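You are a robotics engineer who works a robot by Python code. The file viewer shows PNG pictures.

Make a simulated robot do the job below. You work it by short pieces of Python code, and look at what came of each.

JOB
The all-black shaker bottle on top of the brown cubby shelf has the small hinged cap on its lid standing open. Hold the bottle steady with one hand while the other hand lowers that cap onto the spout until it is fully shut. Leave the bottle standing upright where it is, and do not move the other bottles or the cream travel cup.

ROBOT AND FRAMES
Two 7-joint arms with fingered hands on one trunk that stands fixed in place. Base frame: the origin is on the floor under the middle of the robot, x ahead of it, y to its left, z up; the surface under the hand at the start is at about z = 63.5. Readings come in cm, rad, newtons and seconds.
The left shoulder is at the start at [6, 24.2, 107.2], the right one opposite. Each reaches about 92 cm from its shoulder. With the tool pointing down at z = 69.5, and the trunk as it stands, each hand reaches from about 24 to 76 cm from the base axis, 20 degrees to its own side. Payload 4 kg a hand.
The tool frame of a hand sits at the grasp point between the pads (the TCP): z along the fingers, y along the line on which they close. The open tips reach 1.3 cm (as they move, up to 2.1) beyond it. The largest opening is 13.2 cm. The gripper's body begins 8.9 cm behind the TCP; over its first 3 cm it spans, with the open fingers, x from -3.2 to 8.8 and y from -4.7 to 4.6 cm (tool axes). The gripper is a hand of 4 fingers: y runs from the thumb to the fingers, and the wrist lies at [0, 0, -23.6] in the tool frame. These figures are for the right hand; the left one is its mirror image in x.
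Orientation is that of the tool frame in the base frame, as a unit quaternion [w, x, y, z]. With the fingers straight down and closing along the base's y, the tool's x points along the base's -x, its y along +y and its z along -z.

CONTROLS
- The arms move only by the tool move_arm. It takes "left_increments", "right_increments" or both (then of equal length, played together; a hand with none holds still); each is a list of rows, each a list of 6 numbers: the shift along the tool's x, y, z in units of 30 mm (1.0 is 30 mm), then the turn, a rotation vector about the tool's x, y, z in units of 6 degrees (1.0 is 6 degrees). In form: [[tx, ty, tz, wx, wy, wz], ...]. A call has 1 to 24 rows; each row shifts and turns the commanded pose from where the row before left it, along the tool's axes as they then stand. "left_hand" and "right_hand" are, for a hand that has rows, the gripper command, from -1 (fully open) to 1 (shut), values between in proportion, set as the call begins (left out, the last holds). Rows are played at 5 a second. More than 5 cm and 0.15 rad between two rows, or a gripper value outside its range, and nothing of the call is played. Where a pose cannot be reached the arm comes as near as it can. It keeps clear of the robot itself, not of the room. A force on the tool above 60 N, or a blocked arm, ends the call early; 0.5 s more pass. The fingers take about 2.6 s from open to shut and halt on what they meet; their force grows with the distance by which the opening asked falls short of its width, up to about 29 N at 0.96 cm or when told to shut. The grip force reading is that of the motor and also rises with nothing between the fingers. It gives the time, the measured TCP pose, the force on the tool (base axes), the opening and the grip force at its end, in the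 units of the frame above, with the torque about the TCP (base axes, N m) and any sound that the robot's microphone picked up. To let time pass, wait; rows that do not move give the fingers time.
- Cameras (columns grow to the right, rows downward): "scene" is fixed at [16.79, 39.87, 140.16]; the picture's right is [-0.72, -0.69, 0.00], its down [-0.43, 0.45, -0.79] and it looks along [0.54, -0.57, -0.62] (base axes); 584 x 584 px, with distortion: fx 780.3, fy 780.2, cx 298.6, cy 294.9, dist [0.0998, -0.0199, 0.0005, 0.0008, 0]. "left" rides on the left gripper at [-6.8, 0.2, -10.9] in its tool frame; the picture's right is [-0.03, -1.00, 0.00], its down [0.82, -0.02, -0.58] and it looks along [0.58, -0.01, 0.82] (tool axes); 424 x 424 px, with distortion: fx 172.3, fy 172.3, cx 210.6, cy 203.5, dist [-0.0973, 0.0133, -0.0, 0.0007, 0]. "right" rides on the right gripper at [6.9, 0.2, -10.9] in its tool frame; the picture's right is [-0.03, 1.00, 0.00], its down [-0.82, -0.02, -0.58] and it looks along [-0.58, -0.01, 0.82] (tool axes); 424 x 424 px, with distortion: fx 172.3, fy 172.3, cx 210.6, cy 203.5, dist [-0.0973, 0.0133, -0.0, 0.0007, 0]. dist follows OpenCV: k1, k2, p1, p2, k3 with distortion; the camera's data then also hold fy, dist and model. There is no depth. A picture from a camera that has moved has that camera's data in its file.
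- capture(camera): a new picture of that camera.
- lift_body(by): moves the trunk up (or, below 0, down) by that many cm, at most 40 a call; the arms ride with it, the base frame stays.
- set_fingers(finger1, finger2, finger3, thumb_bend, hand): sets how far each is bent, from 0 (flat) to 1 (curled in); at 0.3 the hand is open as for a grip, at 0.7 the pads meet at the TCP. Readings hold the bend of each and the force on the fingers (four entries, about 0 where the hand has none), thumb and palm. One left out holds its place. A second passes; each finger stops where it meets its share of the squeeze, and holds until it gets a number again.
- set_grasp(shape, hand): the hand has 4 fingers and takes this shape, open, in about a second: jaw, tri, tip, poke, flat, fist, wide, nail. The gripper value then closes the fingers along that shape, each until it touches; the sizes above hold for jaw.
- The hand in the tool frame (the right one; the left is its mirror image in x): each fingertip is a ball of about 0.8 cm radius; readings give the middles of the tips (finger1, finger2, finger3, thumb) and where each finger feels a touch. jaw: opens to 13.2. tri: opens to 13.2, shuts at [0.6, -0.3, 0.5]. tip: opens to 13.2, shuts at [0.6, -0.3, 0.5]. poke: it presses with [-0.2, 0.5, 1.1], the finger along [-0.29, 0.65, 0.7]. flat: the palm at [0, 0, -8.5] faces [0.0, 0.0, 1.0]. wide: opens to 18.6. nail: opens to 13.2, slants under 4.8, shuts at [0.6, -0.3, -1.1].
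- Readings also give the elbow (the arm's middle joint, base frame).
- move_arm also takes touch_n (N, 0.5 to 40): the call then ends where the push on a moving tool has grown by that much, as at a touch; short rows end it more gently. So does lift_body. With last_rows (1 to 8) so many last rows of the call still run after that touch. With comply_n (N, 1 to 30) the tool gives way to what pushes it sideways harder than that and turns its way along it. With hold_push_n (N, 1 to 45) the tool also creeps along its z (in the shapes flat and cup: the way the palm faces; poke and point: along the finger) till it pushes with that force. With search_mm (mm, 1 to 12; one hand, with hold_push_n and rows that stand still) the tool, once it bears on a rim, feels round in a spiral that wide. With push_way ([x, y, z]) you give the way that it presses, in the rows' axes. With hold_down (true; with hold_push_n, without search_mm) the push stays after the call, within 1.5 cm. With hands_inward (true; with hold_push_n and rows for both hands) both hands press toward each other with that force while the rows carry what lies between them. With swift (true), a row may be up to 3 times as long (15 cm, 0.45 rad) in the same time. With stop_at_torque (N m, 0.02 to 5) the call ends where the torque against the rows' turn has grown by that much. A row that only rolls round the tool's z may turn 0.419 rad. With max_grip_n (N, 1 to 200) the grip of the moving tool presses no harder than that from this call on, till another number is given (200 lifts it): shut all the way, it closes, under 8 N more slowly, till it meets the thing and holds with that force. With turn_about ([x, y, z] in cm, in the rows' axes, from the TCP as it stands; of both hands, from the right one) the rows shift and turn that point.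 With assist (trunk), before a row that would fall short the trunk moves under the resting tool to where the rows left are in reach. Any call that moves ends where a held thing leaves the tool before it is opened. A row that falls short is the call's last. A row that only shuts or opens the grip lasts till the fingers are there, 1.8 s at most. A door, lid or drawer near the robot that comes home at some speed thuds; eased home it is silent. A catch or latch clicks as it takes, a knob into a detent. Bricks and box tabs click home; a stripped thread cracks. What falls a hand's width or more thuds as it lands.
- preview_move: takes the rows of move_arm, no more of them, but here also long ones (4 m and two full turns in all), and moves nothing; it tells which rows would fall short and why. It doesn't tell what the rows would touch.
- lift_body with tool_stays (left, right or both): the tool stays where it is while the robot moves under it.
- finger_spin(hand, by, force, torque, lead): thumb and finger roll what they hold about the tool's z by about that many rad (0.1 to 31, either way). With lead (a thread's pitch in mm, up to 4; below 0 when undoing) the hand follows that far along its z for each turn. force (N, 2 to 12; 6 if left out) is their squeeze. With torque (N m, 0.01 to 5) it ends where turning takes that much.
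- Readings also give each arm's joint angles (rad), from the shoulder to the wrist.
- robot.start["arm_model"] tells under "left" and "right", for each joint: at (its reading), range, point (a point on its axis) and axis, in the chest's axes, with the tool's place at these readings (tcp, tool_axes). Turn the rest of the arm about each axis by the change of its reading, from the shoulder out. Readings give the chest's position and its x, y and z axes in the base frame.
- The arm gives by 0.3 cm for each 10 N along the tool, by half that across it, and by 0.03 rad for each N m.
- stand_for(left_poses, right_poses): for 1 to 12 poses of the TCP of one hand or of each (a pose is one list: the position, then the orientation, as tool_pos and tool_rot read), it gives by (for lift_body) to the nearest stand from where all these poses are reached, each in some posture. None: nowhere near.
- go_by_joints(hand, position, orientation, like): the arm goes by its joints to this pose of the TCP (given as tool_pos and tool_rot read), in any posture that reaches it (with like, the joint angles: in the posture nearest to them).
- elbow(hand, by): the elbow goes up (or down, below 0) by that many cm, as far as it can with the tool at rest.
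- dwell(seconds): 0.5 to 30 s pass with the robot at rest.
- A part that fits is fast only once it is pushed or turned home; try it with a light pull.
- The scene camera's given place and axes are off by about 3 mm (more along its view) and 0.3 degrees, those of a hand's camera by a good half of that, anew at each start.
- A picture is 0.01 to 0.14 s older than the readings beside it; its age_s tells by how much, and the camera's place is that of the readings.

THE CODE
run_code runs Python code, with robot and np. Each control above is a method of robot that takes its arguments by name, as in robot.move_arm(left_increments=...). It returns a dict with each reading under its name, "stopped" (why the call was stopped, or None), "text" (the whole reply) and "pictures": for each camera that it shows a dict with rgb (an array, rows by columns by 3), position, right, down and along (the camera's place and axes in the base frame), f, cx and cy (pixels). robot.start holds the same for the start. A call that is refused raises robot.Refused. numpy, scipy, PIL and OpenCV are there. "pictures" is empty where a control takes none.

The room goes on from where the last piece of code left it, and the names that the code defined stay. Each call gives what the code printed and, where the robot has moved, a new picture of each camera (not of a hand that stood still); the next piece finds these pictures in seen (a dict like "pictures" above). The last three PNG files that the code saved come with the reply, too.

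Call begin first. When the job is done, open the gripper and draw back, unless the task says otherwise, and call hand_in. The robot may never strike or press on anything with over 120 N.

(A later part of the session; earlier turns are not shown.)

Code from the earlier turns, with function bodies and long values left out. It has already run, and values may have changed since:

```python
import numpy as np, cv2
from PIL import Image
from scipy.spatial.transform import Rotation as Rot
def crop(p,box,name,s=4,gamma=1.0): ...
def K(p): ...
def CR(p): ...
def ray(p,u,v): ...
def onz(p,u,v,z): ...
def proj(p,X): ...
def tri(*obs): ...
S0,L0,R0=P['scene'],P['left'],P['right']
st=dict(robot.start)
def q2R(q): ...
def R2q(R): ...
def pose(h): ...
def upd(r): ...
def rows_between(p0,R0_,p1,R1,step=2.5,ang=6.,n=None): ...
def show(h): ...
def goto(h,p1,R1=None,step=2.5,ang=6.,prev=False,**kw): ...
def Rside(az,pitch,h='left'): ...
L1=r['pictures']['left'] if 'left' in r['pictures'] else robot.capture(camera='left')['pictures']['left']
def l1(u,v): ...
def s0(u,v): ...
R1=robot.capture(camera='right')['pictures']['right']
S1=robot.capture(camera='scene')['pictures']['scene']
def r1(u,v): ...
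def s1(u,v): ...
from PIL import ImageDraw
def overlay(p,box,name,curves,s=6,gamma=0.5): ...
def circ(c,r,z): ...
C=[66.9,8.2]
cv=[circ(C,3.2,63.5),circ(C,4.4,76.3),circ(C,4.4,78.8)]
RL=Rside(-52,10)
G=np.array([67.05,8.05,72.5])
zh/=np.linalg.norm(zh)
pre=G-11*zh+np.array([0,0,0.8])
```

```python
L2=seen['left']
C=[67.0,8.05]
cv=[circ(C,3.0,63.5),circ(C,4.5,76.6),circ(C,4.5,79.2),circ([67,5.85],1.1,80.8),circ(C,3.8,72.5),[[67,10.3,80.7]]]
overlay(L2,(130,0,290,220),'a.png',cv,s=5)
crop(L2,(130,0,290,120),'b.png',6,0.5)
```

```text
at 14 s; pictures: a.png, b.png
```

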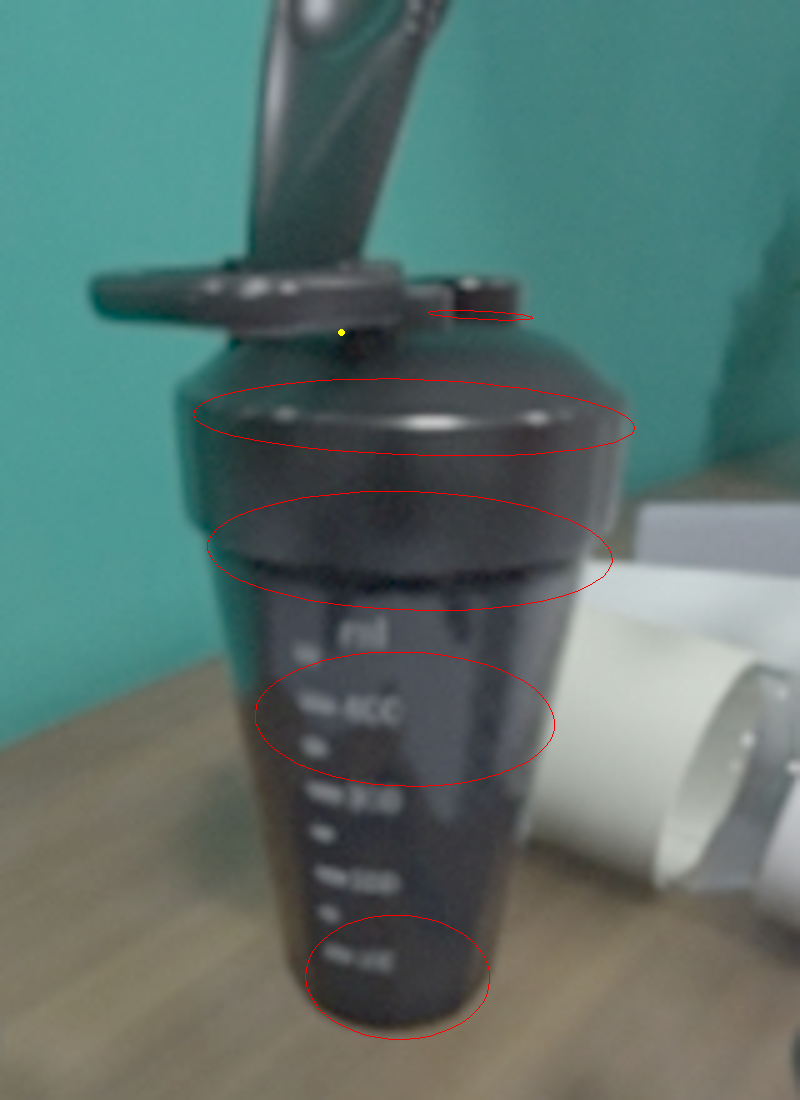

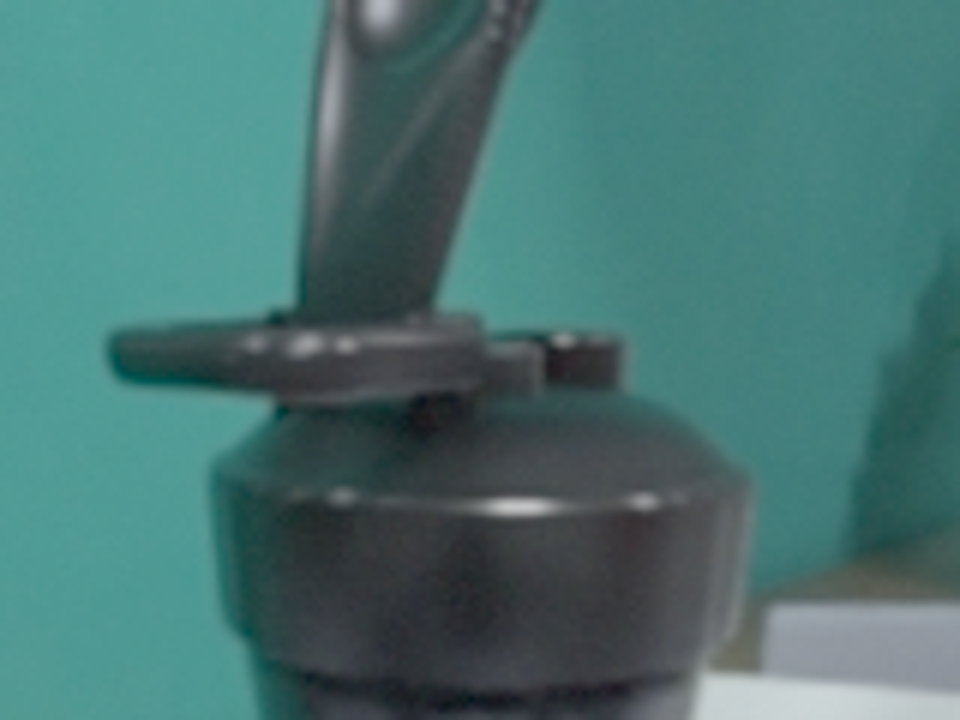

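```python
G=np.array([67.1,8.05,72.6])
r=goto('left',G-2*zh,RL,step=1.0,touch_n=4)
if not r['stopped']: r=goto('left',G,RL,step=0.7,touch_n=4)
```

```text
left pos [65.91, 9.62, 72.5] z [ 0.61 -0.78 -0.17] F [0.0, 0.4, 0.3] M [0.01, -0.03, -0.01] open 13.19 grip 0.0 ff [0.0, 0.1, 0.0, 0.1, 0.0, 0.1] elbow [27.98, 49.9, 81.95] q [1.122, 0.897, -1.203, 1.787, -1.152, 0.093, -2.464] stopped None
left pos [67.28, 8.02, 72.73] z [ 0.61 -0.78 -0.17] F [-0.1, 0.1, 0.8] M [0.01, 0.03, -0.01] open 13.19 grip 0.1 ff [0.0, 0.1, 0.1, 0.0, 0.1, 0.1] elbow [29.72, 49.14, 82.71] q [1.201, 0.857, -1.286, 1.751, -1.169, 0.059, -2.417] stopped None
at 19 s; pictures: scene, left
```

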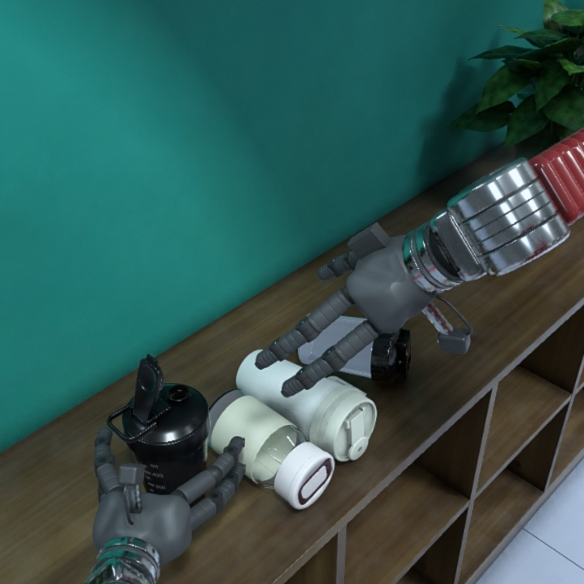

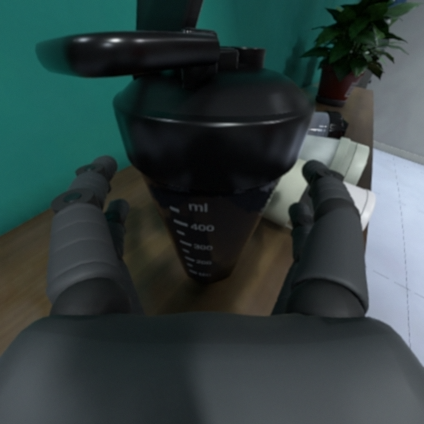

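```python
L3=seen['left']
Z=[[0,0,0,0,0,0]]
r=upd(robot.move_arm(left_increments=Z*12,left_hand=1,max_grip_n=6));print(r['text'][:900])
```

```text
t: 24.1
left_tool_pos: [67.05, 8.12, 72.76]
left_tool_rot: [0.577, 0.336, 0.689, -0.282]
left_force: [0.2, 0.1, -0.4]
left_mean force: [0.15, -0.19, 0.09]
left_moment: [-0.03, 0.03, -0.01]
left_opening: 7.4
left_grip_force: 6.0
left_shape: jaw
left_bend: [0.48, 0.49, 0.48, 0.47]
left_finger forces: [4.8, 5.4, 5.5, 0.0, 4.5, 0.0]
left_fingertips: [[-1.85, 4.49, 0.47], [1.76, 4.31, 0.48], [1.86, -4.53, 0.57], [-1.79, -4.73, 0.47]]
left_touch: [[-1.87, 3.87, 0.38], [1.73, 3.72, 0.39], [1.83, -3.88, 0.37], [-1.89, -4.28, -0.23]]
left_joint angles: [1.199, 0.857, -1.286, 1.751, -1.169, 0.059, -2.419]
left_elbow: [29.55, 49.16, 82.92]
right_tool_pos: [56.96, -3.83, 90.19]
right_tool_rot: [0.376, -0.157, 0.911, 0.065]
right_force: [-0.2, -0.7, 0.1]
right_mean force: [-0.03, 0.06, 0.16]
right_moment: [-0.02, 0.02, 0.01]
right_opening: 13.13
right_grip_force: 0.1
right_shape: jaw
right_bend: [0.3
at 24 s; pictures: scene, left
```

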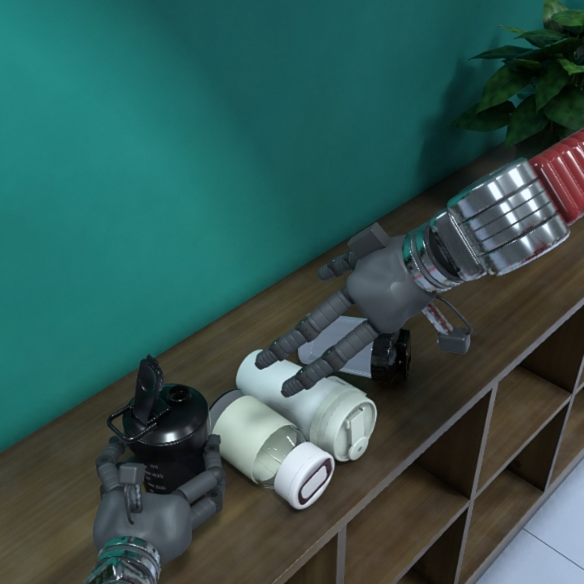

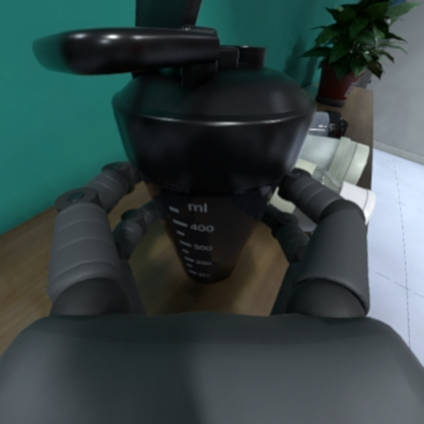

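```python
r=upd(robot.move_arm(left_increments=Z*5,left_hand=1,max_grip_n=13));show('left')
r=upd(robot.set_grasp(shape='poke',hand='right'));print(st['right_fingertips'])
RP=Rside(25,62)@Rot.from_euler('z',-114,degrees=True).as_matrix()
ft=np.array([-0.29,0.65,0.7]);print('finger dir',RP@ft, 'cam',RP@np.array([6.9,0.2,-10.9]))
goto('right',[58,-2,95],RP,prev=True)
print(robot.stand_for(right_poses=[[67,13,93]+R2q(RP),[67,13,86]+R2q(RP),[67,5.8,82]+R2q(RP)])['text'])
```

```text
left pos [67.05, 8.12, 72.75] z [ 0.61 -0.78 -0.17] F [-0.3, -0.1, 0.1] M [-0.03, -0.02, 0.0] open 7.25 grip 13.0 ff [10.9, 11.7, 11.3, 0.0, 10.9, 0.1] elbow [29.55, 49.16, 82.92] q [1.199, 0.857, -1.285, 1.751, -1.169, 0.059, -2.419] stopped None
[[1.83, 0.9, -3.07], [-1.87, 0.91, -3.01], [-1.78, -0.92, -3.23], [0.11, 0.34, 0.48]]
finger dir [-0.27 -0.13 -0.95] cam [ 0.16 -6.97 10.86]
20 every row is in reach
right fingertips at the last pose, as now bent (base frame): [[57.4, -4.5, 97.5], [54.8, -2.1, 96.8], [55.8, -0.8, 97.8], [58.0, -2.2, 94.4]]
by: 0.0
at 27 s; pictures: scene, right
```

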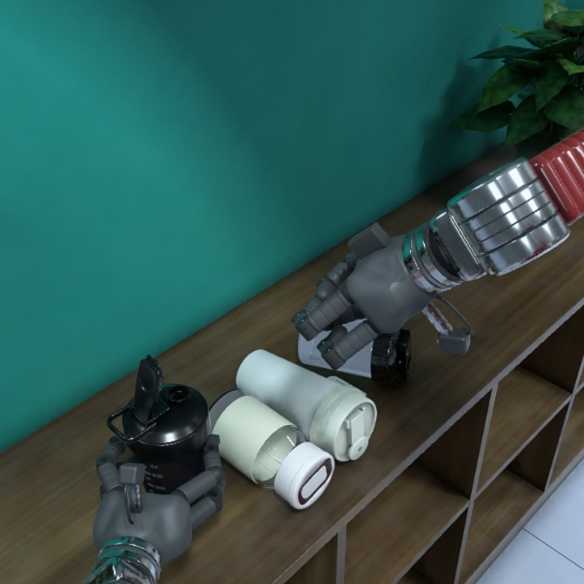

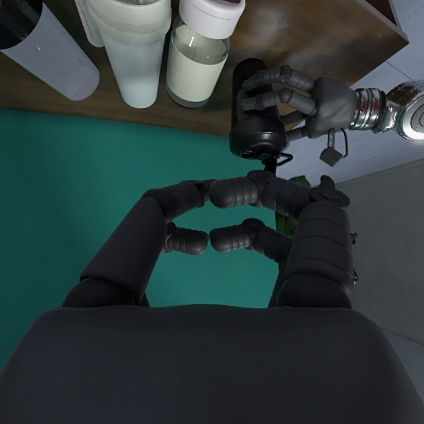

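```python
r=goto('right',[58,-2,95],RP)
goto('right',[67,12.8,93],RP,prev=True)
r=goto('right',[67,12.8,93],RP,step=2)
show('left');print(st['right_fingertips'])
```

```text
right pos [57.92, -2.11, 95.04] z [ 0.43  0.2  -0.88] F [0.2, -0.3, -0.3] M [0.01, -0.02, -0.02] open 0.02 grip 0.1 ff [0.1, 0.0, 0.0, 0.0, 0.0, 0.1] elbow [38.73, -37.86, 110.65] q [2.258, 0.483, -1.532, 1.827, 1.59, -1.401, -2.618] stopped None
8 every row is in reach
right fingertips at the last pose, as now bent (base frame): [[66.2, 10.2, 95.7], [63.7, 12.6, 95.0], [64.9, 14.2, 95.9], [67.2, 13.0, 92.3]]
right pos [66.92, 12.81, 92.82] z [ 0.42  0.2  -0.88] F [-1.2, -0.2, 1.0] M [0.0, -0.02, 0.02] open 0.02 grip 0.0 ff [0.0, 0.1, 0.1, 0.0, 0.0, 0.0] elbow [42.34, -20.74, 108.68] q [2.183, -0.01, -1.574, 1.159, 1.555, -1.344, -2.787] stopped None
left pos [67.04, 8.13, 72.75] z [ 0.61 -0.78 -0.17] F [0.6, -0.3, -1.3] M [0.0, 0.02, 0.03] open 7.25 grip 12.9 ff [11.0, 11.8, 11.3, 0.0, 10.9, 0.1] elbow [29.83, 48.93, 82.85] q [1.213, 0.86, -1.3, 1.756, -1.169, 0.052, -2.41] stopped None
[[1.75, 1.12, -3.25], [-1.75, 1.03, -3.27], [-1.81, -1.09, -3.26], [0.02, 0.03, 0.62]]
at 34 s; pictures: scene, right
```

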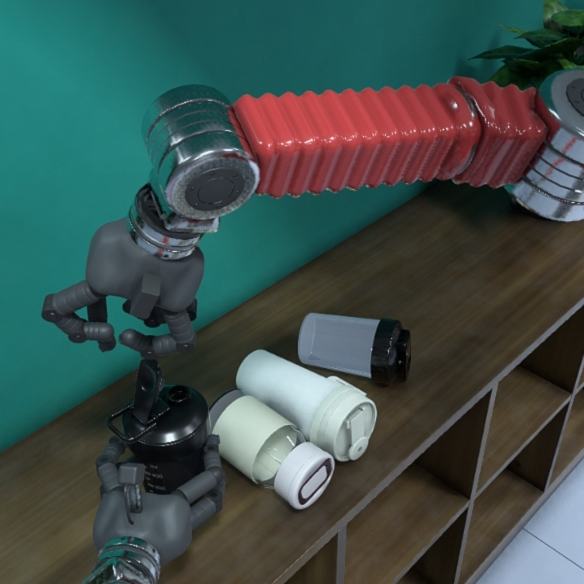

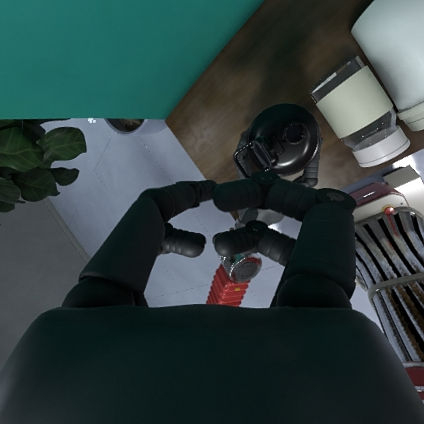

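```python
R2=seen['right'];S2=seen['scene']
def tip():
    p,R=pose('right'); return p+R@np.array(st['right_fingertips'][3])
print(tip())
C=[67.05,8.0]
cv=[circ(C,4.5,79.2),circ([67,5.85],1.1,80.9),[[67,10.3,80.9]],[[67.8,8.25,87.4],[66.3,8.35,87.4]],[[67,13.6,81],[67,3,81]]]
overlay(R2,(220,90,340,200),'a.png',cv,s=8)
overlay(S2,(40,270,230,470),'b.png',cv+[[tip()]],s=5)
crop(R2,(220,90,340,200),'c.png',8,0.45)
```

```text
[67.18 12.9  92.26]
at 34 s; pictures: a.png, b.png, c.png
```

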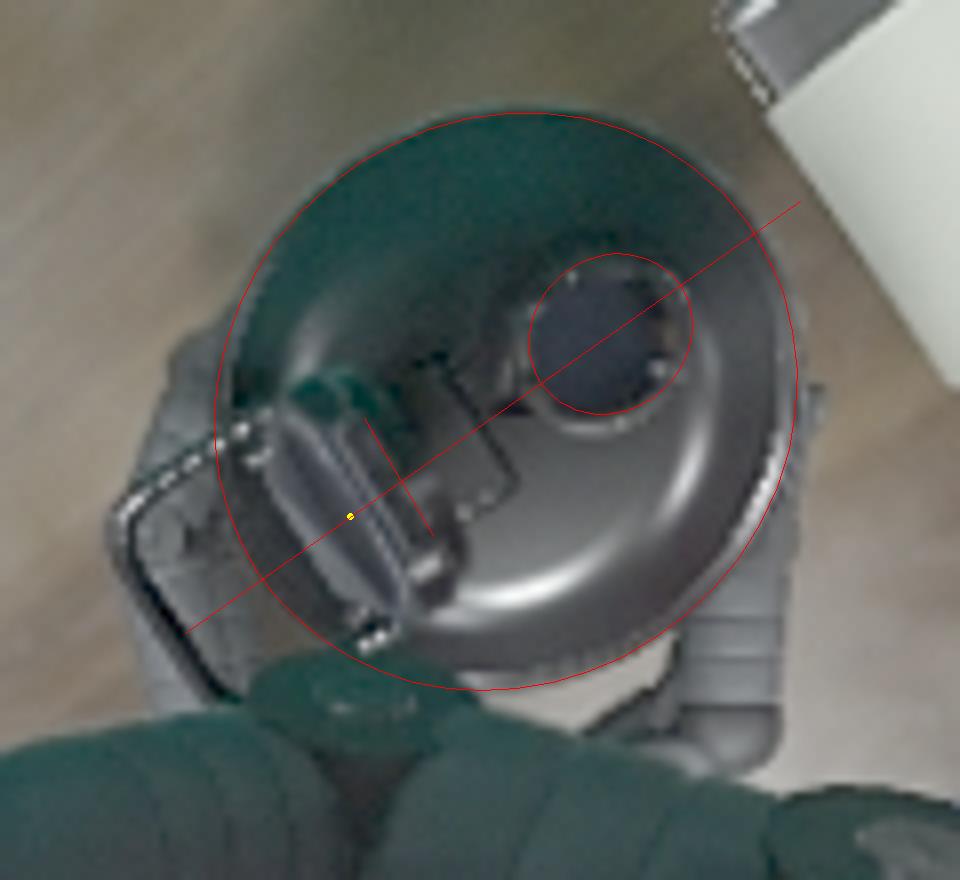

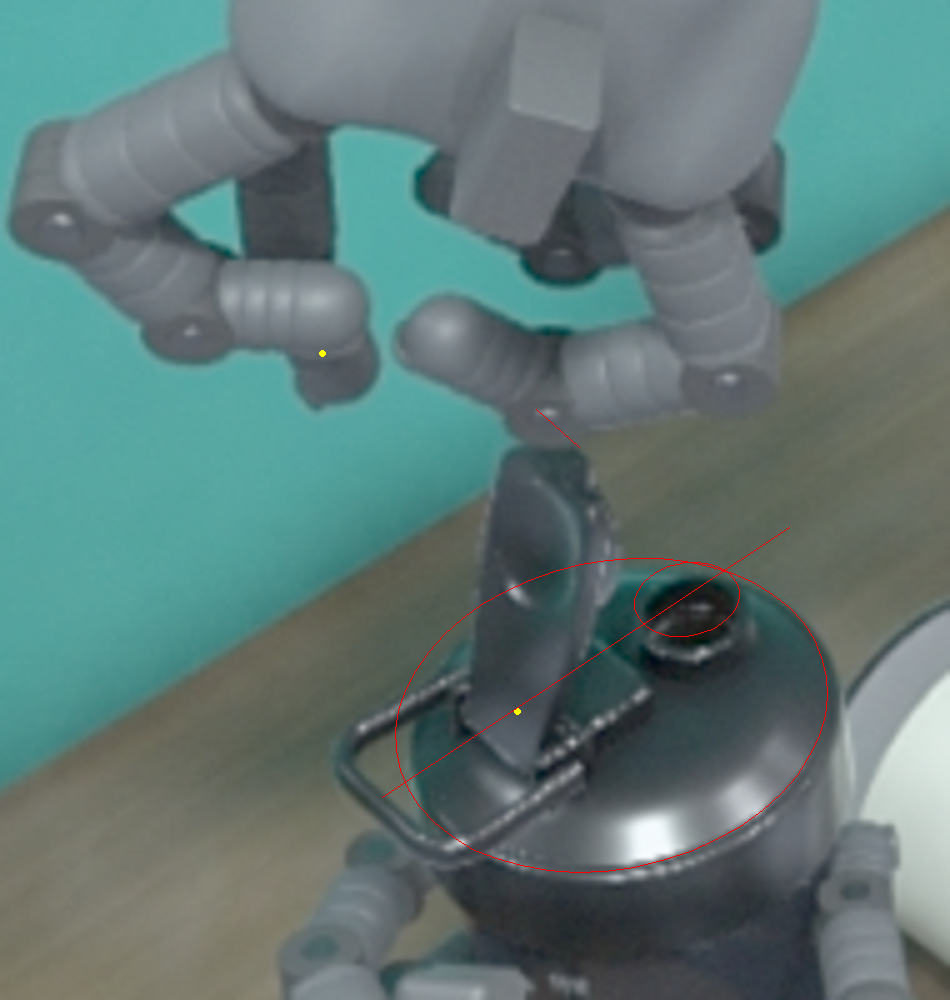

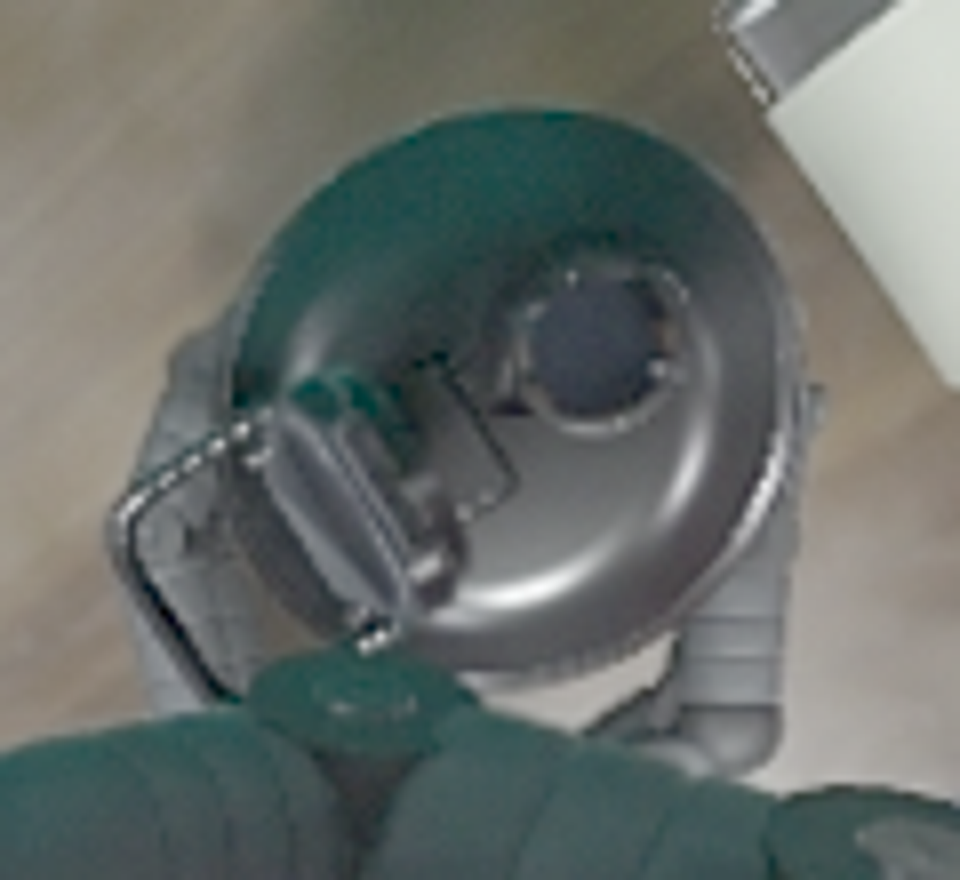

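```python
RP=Rside(5,63)@Rot.from_euler('z',-112,degrees=True).as_matrix()
TO=np.array([0.08,0.1,0.56])
def tcp_for(b): return np.array(b,float)-RP@TO
goto('right',tcp_for([67,12.5,86.3]),RP,prev=True)
r=goto('right',tcp_for([67,12.5,91]),RP,step=1)
r=goto('right',tcp_for([67,12.3,86.2]),RP,step=0.7,touch_n=3)
print(tip())
S=robot.capture(camera='scene')['pictures']['scene']
overlay(S,(40,290,230,490),'b.png',[[tip()]],s=5)
```

```text
4 every row is in reach
right fingertips at the last pose, as now bent (base frame): [[65.2, 10.4, 89.7], [63.7, 13.6, 89.0], [65.5, 14.6, 90.0], [67.1, 12.6, 86.3]]
right pos [66.97, 12.59, 91.49] z [ 0.46  0.04 -0.89] F [-0.7, 0.3, 0.4] M [-0.01, 0.02, -0.01] open 0.02 grip 0.1 ff [0.0, 0.0, 0.0, 0.1, 0.0, 0.1] elbow [41.2, -17.45, 109.74] q [2.22, -0.105, -1.663, 1.094, 1.539, -1.417, -2.4] stopped None
right pos [66.53, 12.44, 86.86] z [ 0.45  0.04 -0.89] F [-0.7, -0.1, 0.4] M [-0.02, 0.0, -0.02] open 0.02 grip 0.1 ff [0.1, 0.1, 0.1, 0.1, 0.0, 0.1] elbow [42.07, -18.08, 107.2] q [2.154, -0.082, -1.693, 1.168, 1.484, -1.374, -2.342] stopped None
[66.79 12.43 86.3 ]
at 37 s; pictures: scene, right, b.png
```

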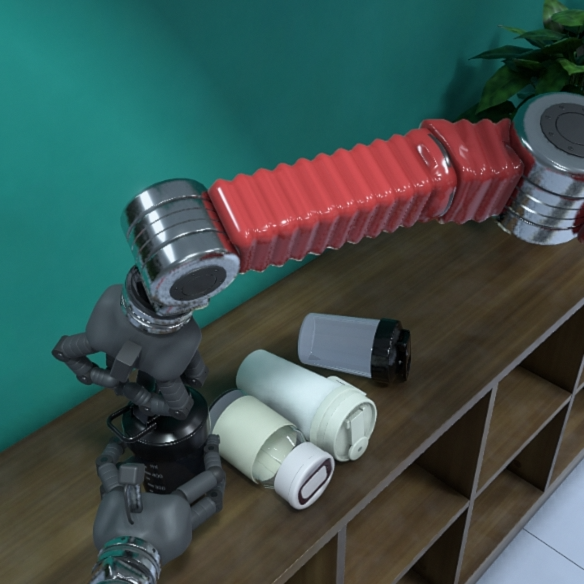

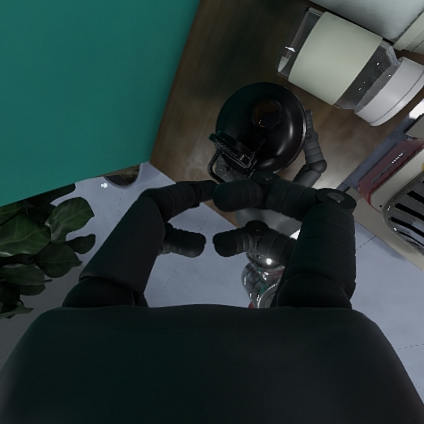

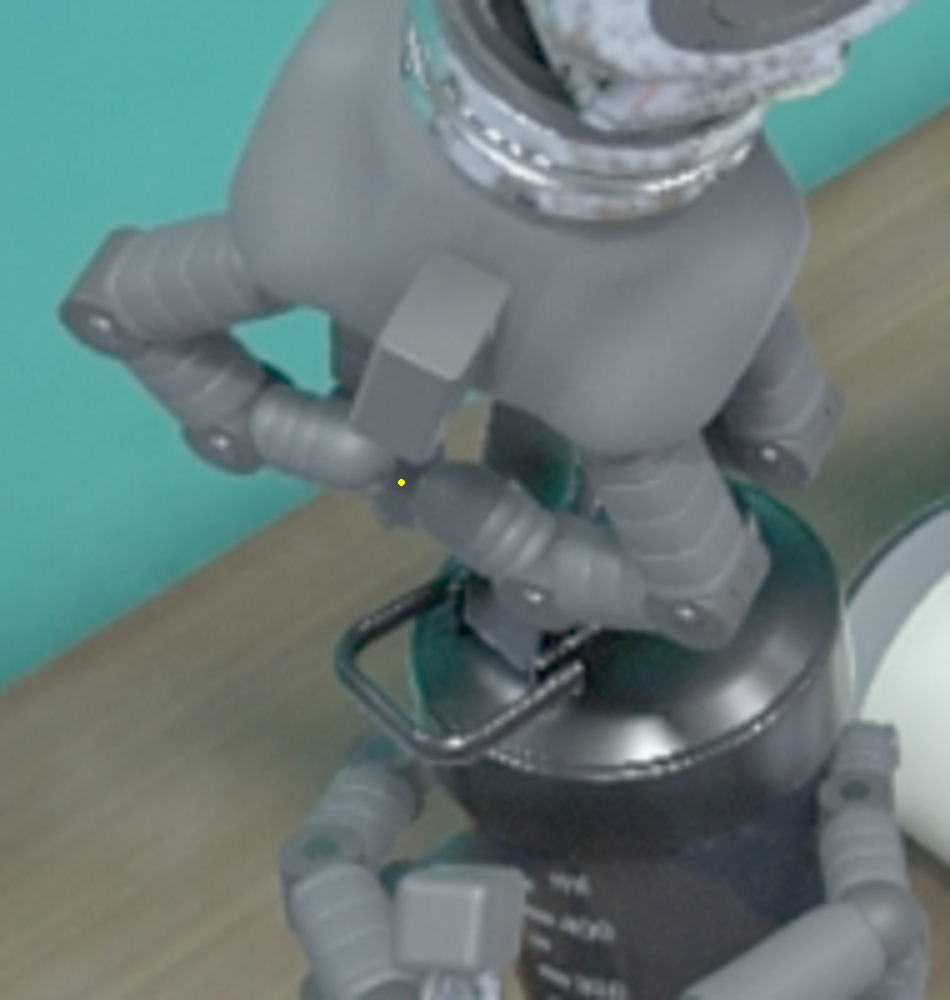

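```python
def path(h,pts,R,**kw):
    p0,Ra=pose(h);rows=[]
    for p in pts:
        rows+=rows_between(p0,Ra,np.array(p,float),R,step=0.6);p0=np.array(p,float);Ra=R
    assert len(rows)<=24,len(rows)
    r=upd(robot.move_arm(**{h+'_increments':rows},**kw));show(h)
    print([l for l in r['text'].split('\n') if 'sound' in l.lower() or 'click' in l.lower() or 'right_touch' in l])
    return r
H=np.array([10.3,80.9])
def arc(th,rad=4.9,off=1.5,x=67.05):
    t=np.radians(th);q=H+rad*np.array([-np.cos(t),np.sin(t)])+off*np.array([np.sin(t),np.cos(t)]);return [x,q[0],q[1]]
r=path('right',[tcp_for(arc(t)) for t in (80,73,66,59,52,45,40)],RP,touch_n=6)
print(tip());show('left')
def look(n=''):
    global S,Lc,Rc
    S=robot.capture(camera='scene')['pictures']['scene'];Lc=robot.capture(camera='left')['pictures']['left'];Rc=robot.capture(camera='right')['pictures']['right']
    overlay(S,(80,330,240,490),'a.png',[[tip()]],s=5)
    crop(Lc,(100,0,340,130),'b.png',4,0.5)
    crop(Rc,(150,60,350,260),'c.png',4,0.45)
look()
```

```text
right pos [66.91, 7.58, 85.68] z [ 0.45  0.04 -0.89] F [0.2, -0.4, 0.9] M [0.0, -0.01, 0.0] open 0.02 grip 0.0 ff [0.0, 0.0, 0.0, 0.0, 0.0, 0.0] elbow [43.06, -23.58, 107.18] q [2.138, 0.065, -1.698, 1.333, 1.445, -1.358, -2.307] stopped None
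[]
[67.17  7.57 85.12]
left pos [67.04, 8.12, 72.75] z [ 0.6  -0.78 -0.17] F [-0.9, -0.4, 0.1] M [-0.02, 0.01, 0.03] open 7.24 grip 12.9 ff [11.0, 11.7, 11.3, 0.0, 10.9, 0.0] elbow [29.66, 49.32, 82.86] q [1.227, 0.862, -1.319, 1.754, -1.042, 0.044, -2.531] stopped None
at 40 s; pictures: scene, right, a.png, b.png, c.png
```

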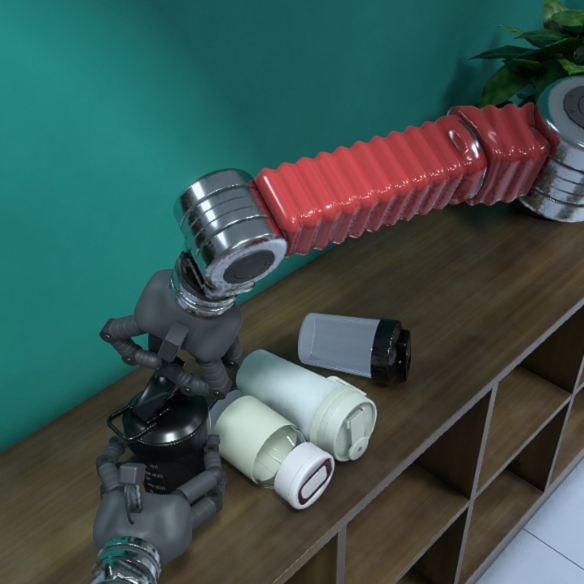

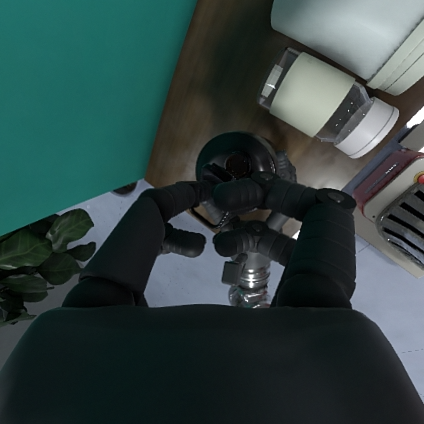

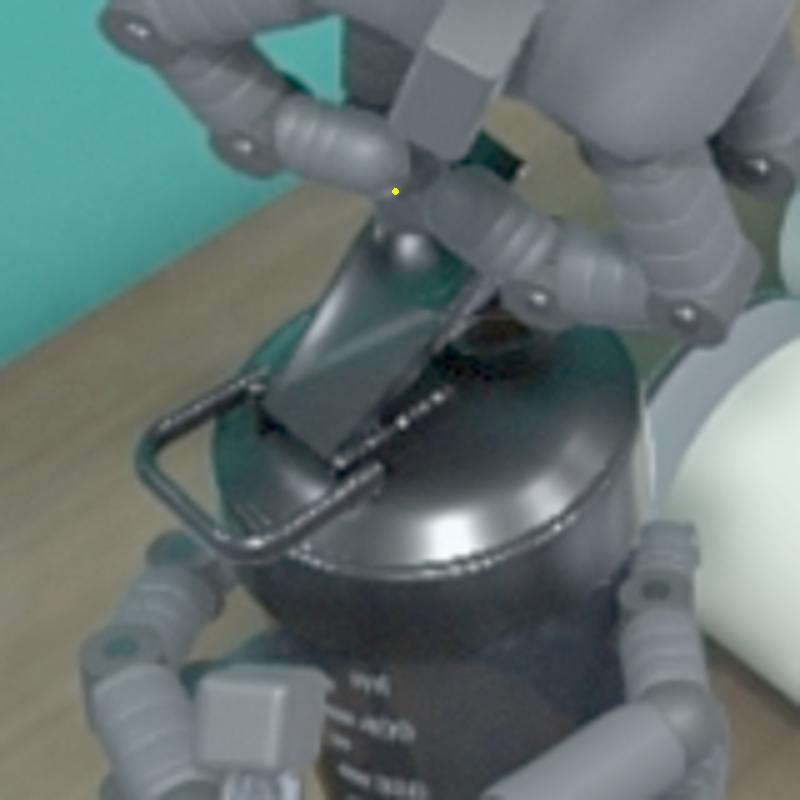

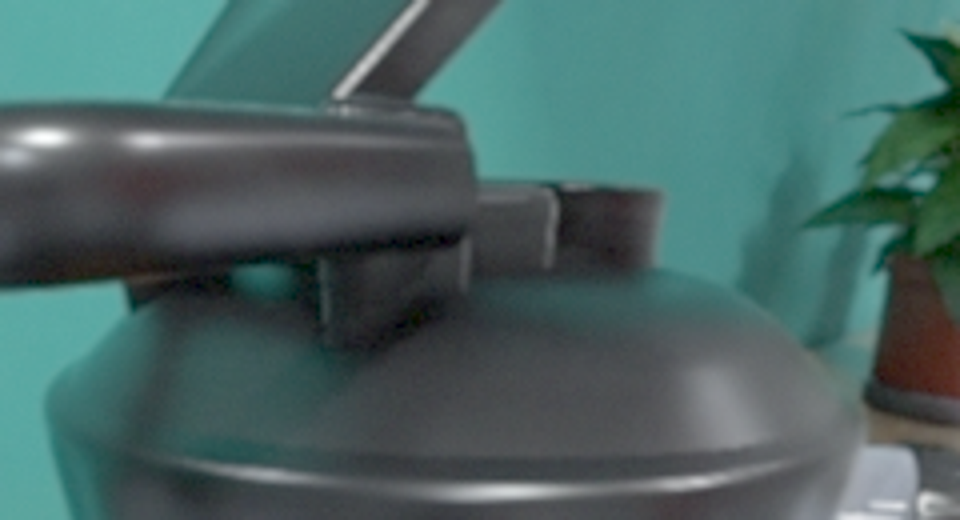

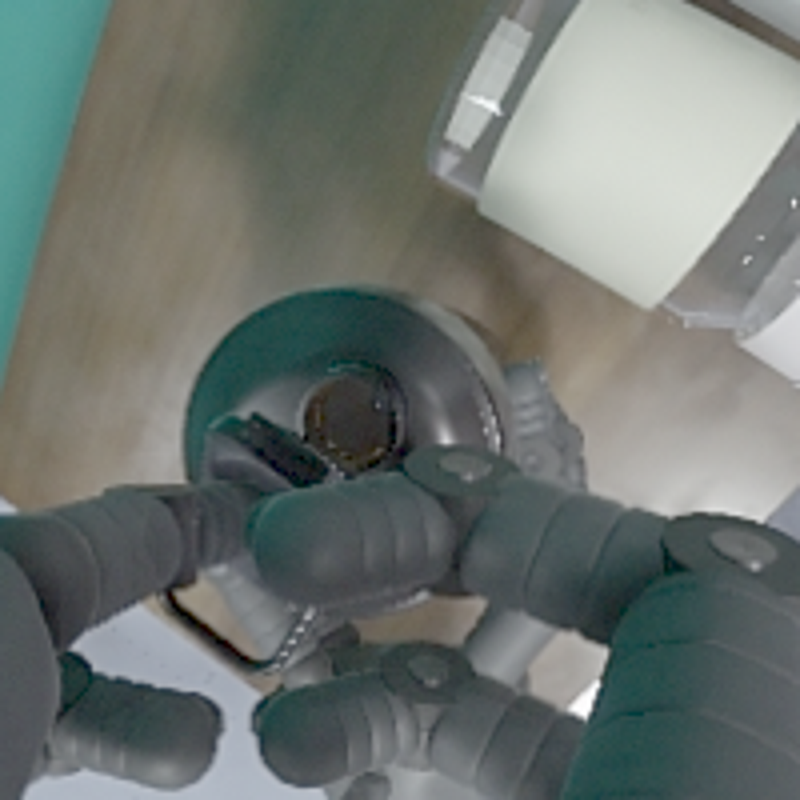

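```python
r=path('right',[tcp_for(arc(t,rad=4.7,x=67.0)) for t in (33,27,21,16,12,8,5,2,0)],RP,touch_n=4)
print(tip());show('left');look()
```

```text
right pos [66.84, 5.74, 83.03] z [ 0.45  0.04 -0.89] F [0.1, 0.9, 1.5] M [-0.01, -0.02, -0.01] open 0.02 grip 0.0 ff [0.0, 0.1, 0.1, 0.1, 1.3, 0.1] elbow [43.27, -25.19, 106.28] q [2.103, 0.115, -1.735, 1.4, 1.415, -1.318, -2.29] stopped None
['right_touch: [-, -, -, [0.19, 0.01, 1.57]]', 'heard: click']
[67.1   5.73 82.47]
left pos [67.03, 8.13, 72.75] z [ 0.6  -0.78 -0.17] F [-0.7, 0.4, 0.1] M [-0.02, -0.04, 0.0] open 7.24 grip 12.6 ff [11.0, 11.7, 11.3, 0.1, 10.9, 0.1] elbow [29.8, 48.85, 82.88] q [1.204, 0.855, -1.3, 1.745, -1.044, 0.052, -2.541] stopped None
at 43 s; pictures: scene, right, a.png, b.png, c.png
```

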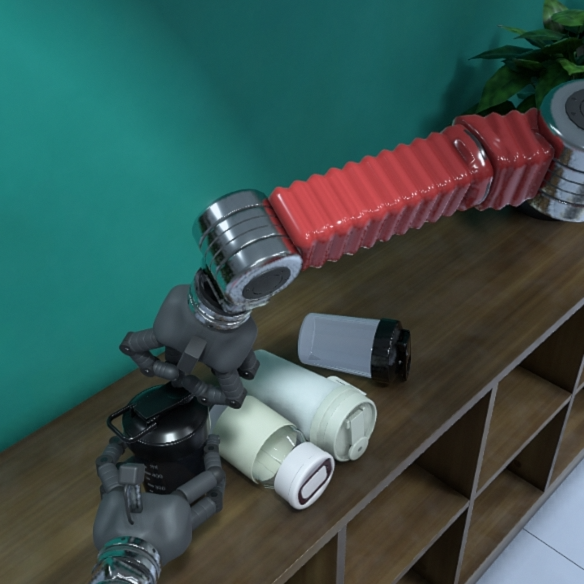

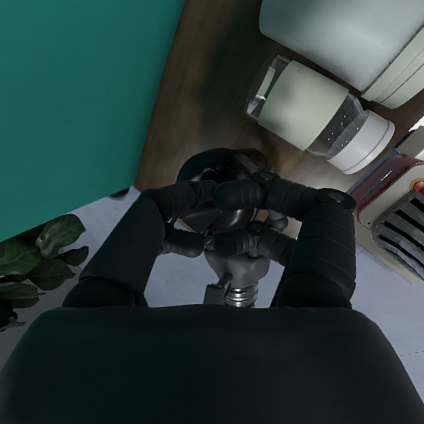

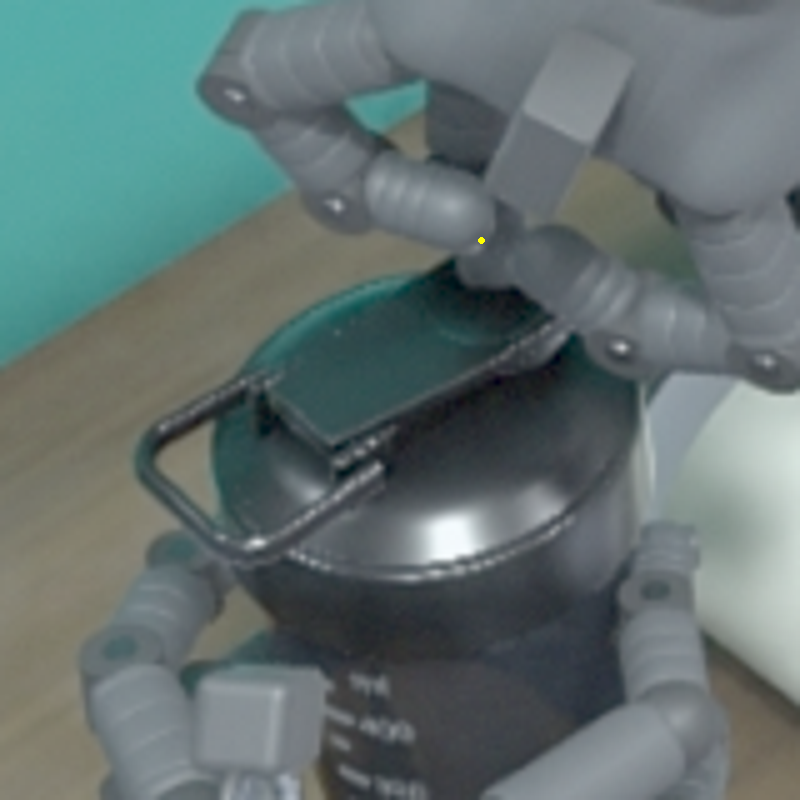

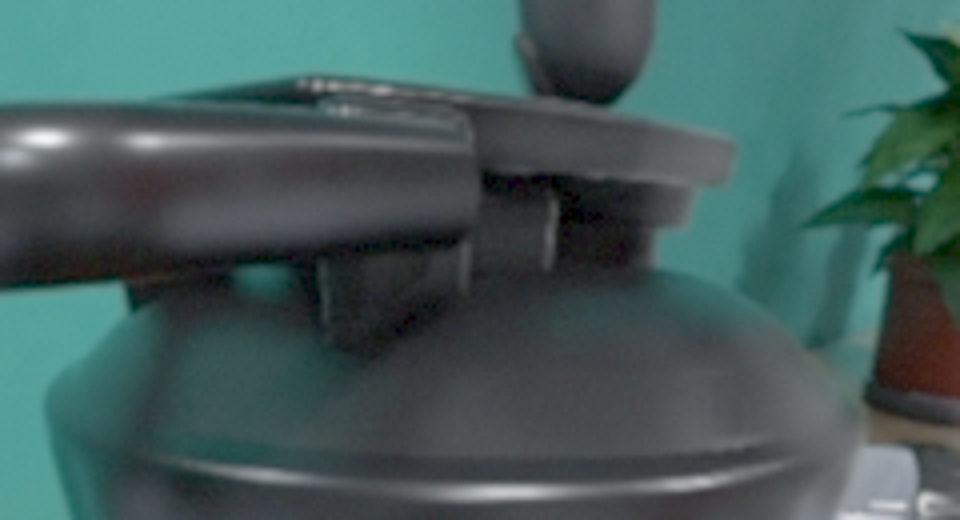

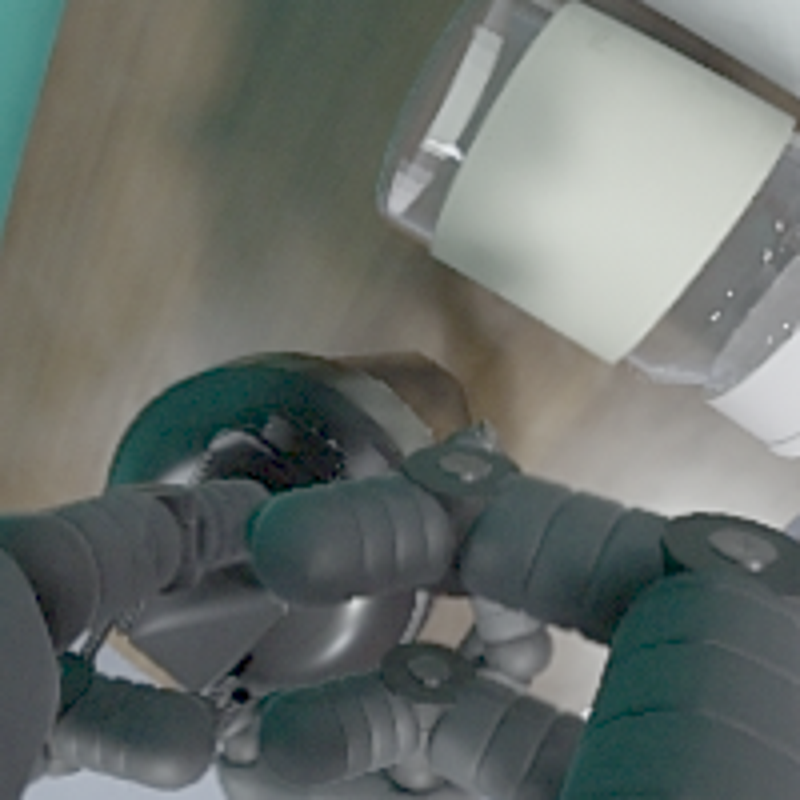

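```python
Lclick=Lc
def shift(h,d,n=1,hold=3,**kw):
    p,R=pose(h);dd=R.T@np.array(d,float)/3/n
    r=upd(robot.move_arm(**{h+'_increments':[[float(x) for x in dd]+[0,0,0]]*n+Z*hold},**kw));return r
for i in range(7):
    r=shift('right',[0,0,-0.1])
    print(tip(),st.get('right_mean force'),st['right_finger forces'],st['left_force'],st['stopped'],[l for l in r['text'].split('\n') if 'heard' in l])
    if st['right_mean force'][2]>8 or r['stopped']:break
show('left');look()
```

```text
[67.16  5.72 82.5 ] [0.32, 0.28, 3.05] [0.0, 0.0, 0.0, 0.0, 2.5, 0.0] [-0.7, 0.6, -0.4] None []
[67.07  5.68 82.47] [0.15, 0.4, 4.86] [0.0, 0.0, 0.0, 0.0, 4.9, 0.2] [0.1, 1.3, 0.2] None []
[66.97  5.66 82.3 ] [0.79, -0.32, 6.53] [0.0, 0.1, 0.1, 0.1, 7.3, 0.0] [-0.7, 0.2, 0.5] None []
[66.99  5.71 82.37] [0.61, -0.36, 7.24] [0.0, 0.0, 0.0, 0.1, 7.0, 0.0] [0.2, 0.9, 0.1] None []
[67.06  5.71 82.5 ] [0.76, -0.59, 9.12] [0.1, 0.0, 0.0, 0.1, 9.0, 0.1] [-0.7, 1.3, 0.0] None []
left pos [67.0, 8.14, 72.75] z [ 0.6  -0.78 -0.17] F [-0.7, 1.3, 0.0] M [0.0, 0.0, -0.01] open 7.24 grip 13.2 ff [11.0, 11.7, 11.3, 0.0, 10.8, 0.1] elbow [29.8, 48.85, 82.88] q [1.201, 0.855, -1.295, 1.744, -1.045, 0.054, -2.543] stopped None
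at 47 s; pictures: scene, a.png, b.png, c.png
```

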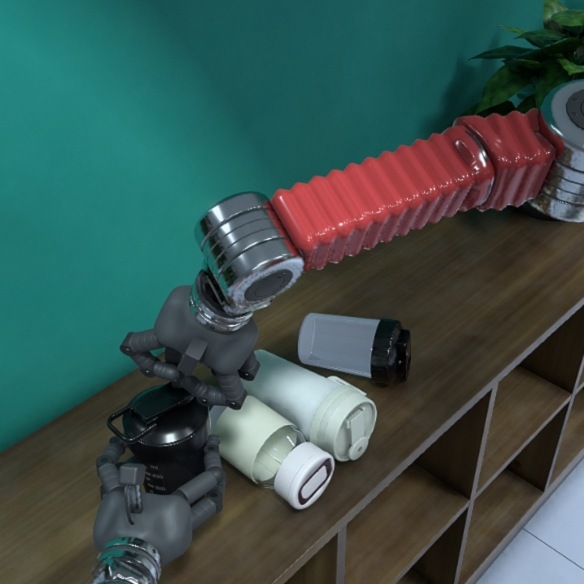

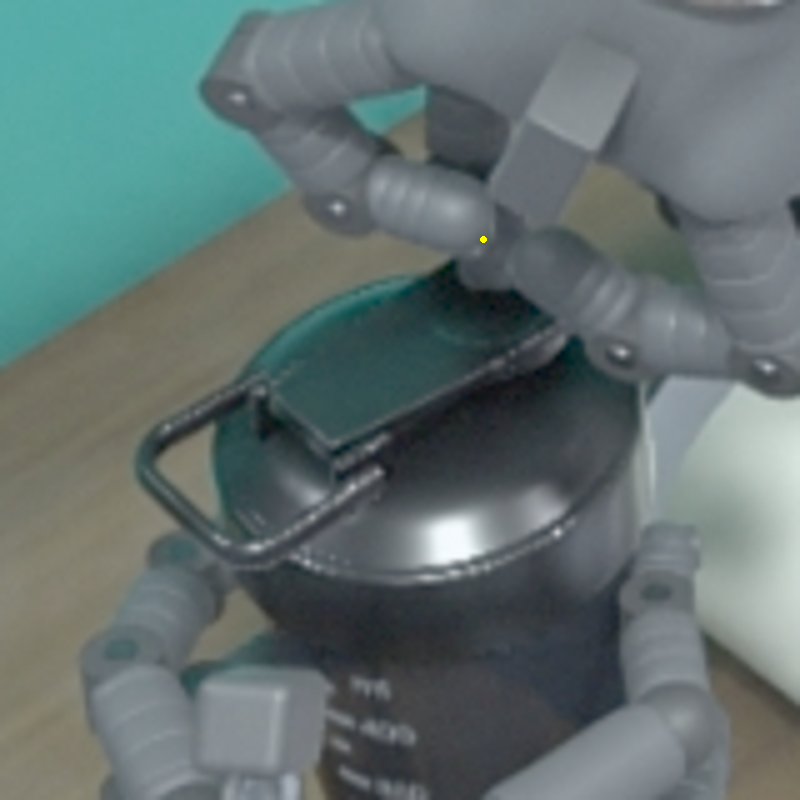

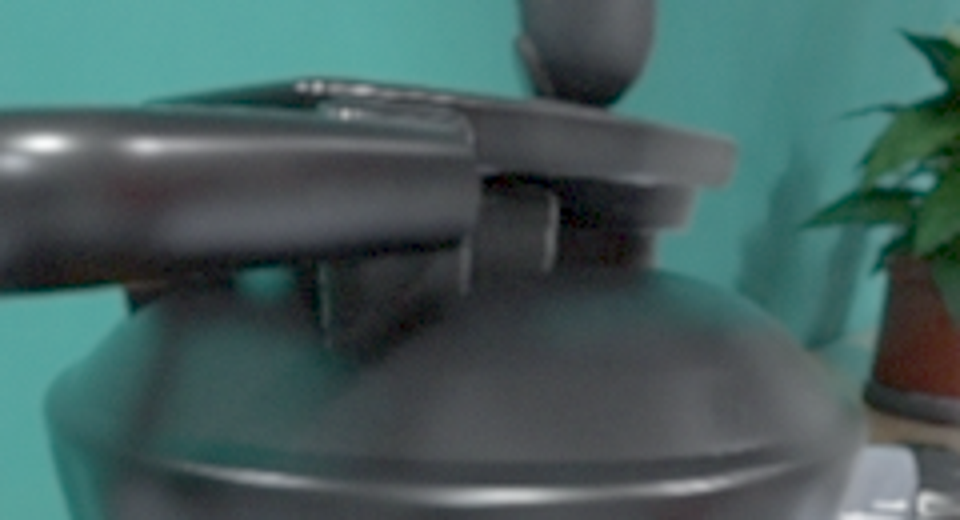

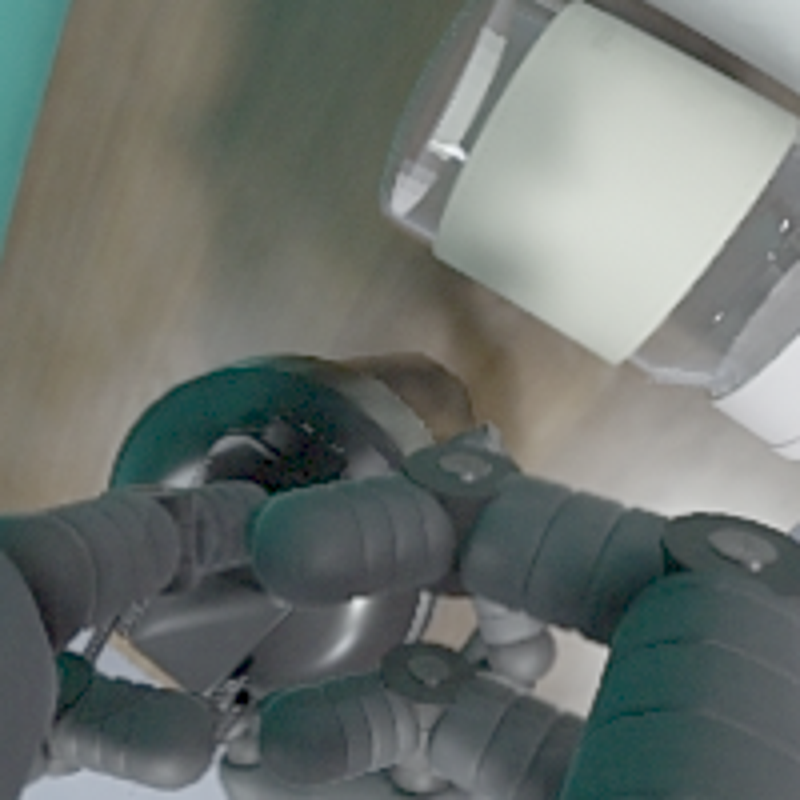

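```python
for i in range(5):
    r=shift('right',[0,0,-0.13])
    print(tip(),st.get('right_mean force'),st['right_finger forces'],st['left_force'],st['stopped'],[l for l in r['text'].split('\n') if 'heard' in l])
    if st['right_mean force'][2]>14 or r['stopped']:break
Lp=robot.capture(camera='left')['pictures']['left']
r=shift('right',[0,0,1.5],n=5,hold=0);print([l for l in r['text'].split('\n') if 'heard' in l])
r=shift('right',[0,0,7],n=5,hold=2);print([l for l in r['text'].split('\n') if 'heard' in l])
show('right');show('left');look()
im=np.vstack([x['rgb'][10:90,170:310] for x in (Lclick,Lp,Lc)]);crop(im,(0,0,140,240),'b.png',5,0.5)
```

```text
[67.04  5.66 82.48] [0.06, -0.6, 12.02] [0.0, 0.1, 0.0, 0.0, 12.3, 0.0] [1.0, 0.2, 0.5] None []
[67.08  5.66 82.37] [-0.18, -0.51, 14.58] [0.1, 0.0, 0.0, 0.0, 15.0, 0.1] [0.4, -0.2, 0.3] None []
[]
[]
right pos [66.75, 5.72, 90.7] z [ 0.45  0.04 -0.89] F [0.0, 0.1, 0.5] M [-0.01, 0.02, 0.01] open 0.02 grip 0.1 ff [0.0, 0.1, 0.0, 0.0, 0.1, 0.1] elbow [41.98, -24.63, 109.76] q [2.204, 0.101, -1.662, 1.328, 1.508, -1.414, -2.374] stopped None
left pos [67.04, 8.12, 72.75] z [ 0.61 -0.78 -0.17] F [-0.3, -0.7, -0.5] M [-0.03, -0.01, 0.05] open 7.24 grip 12.9 ff [11.1, 11.6, 11.3, 0.1, 11.2, 0.0] elbow [29.83, 48.87, 82.88] q [1.211, 0.859, -1.306, 1.747, -1.044, 0.051, -2.538] stopped None
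at 52 s; pictures: scene, right, a.png, c.png, b.png
```

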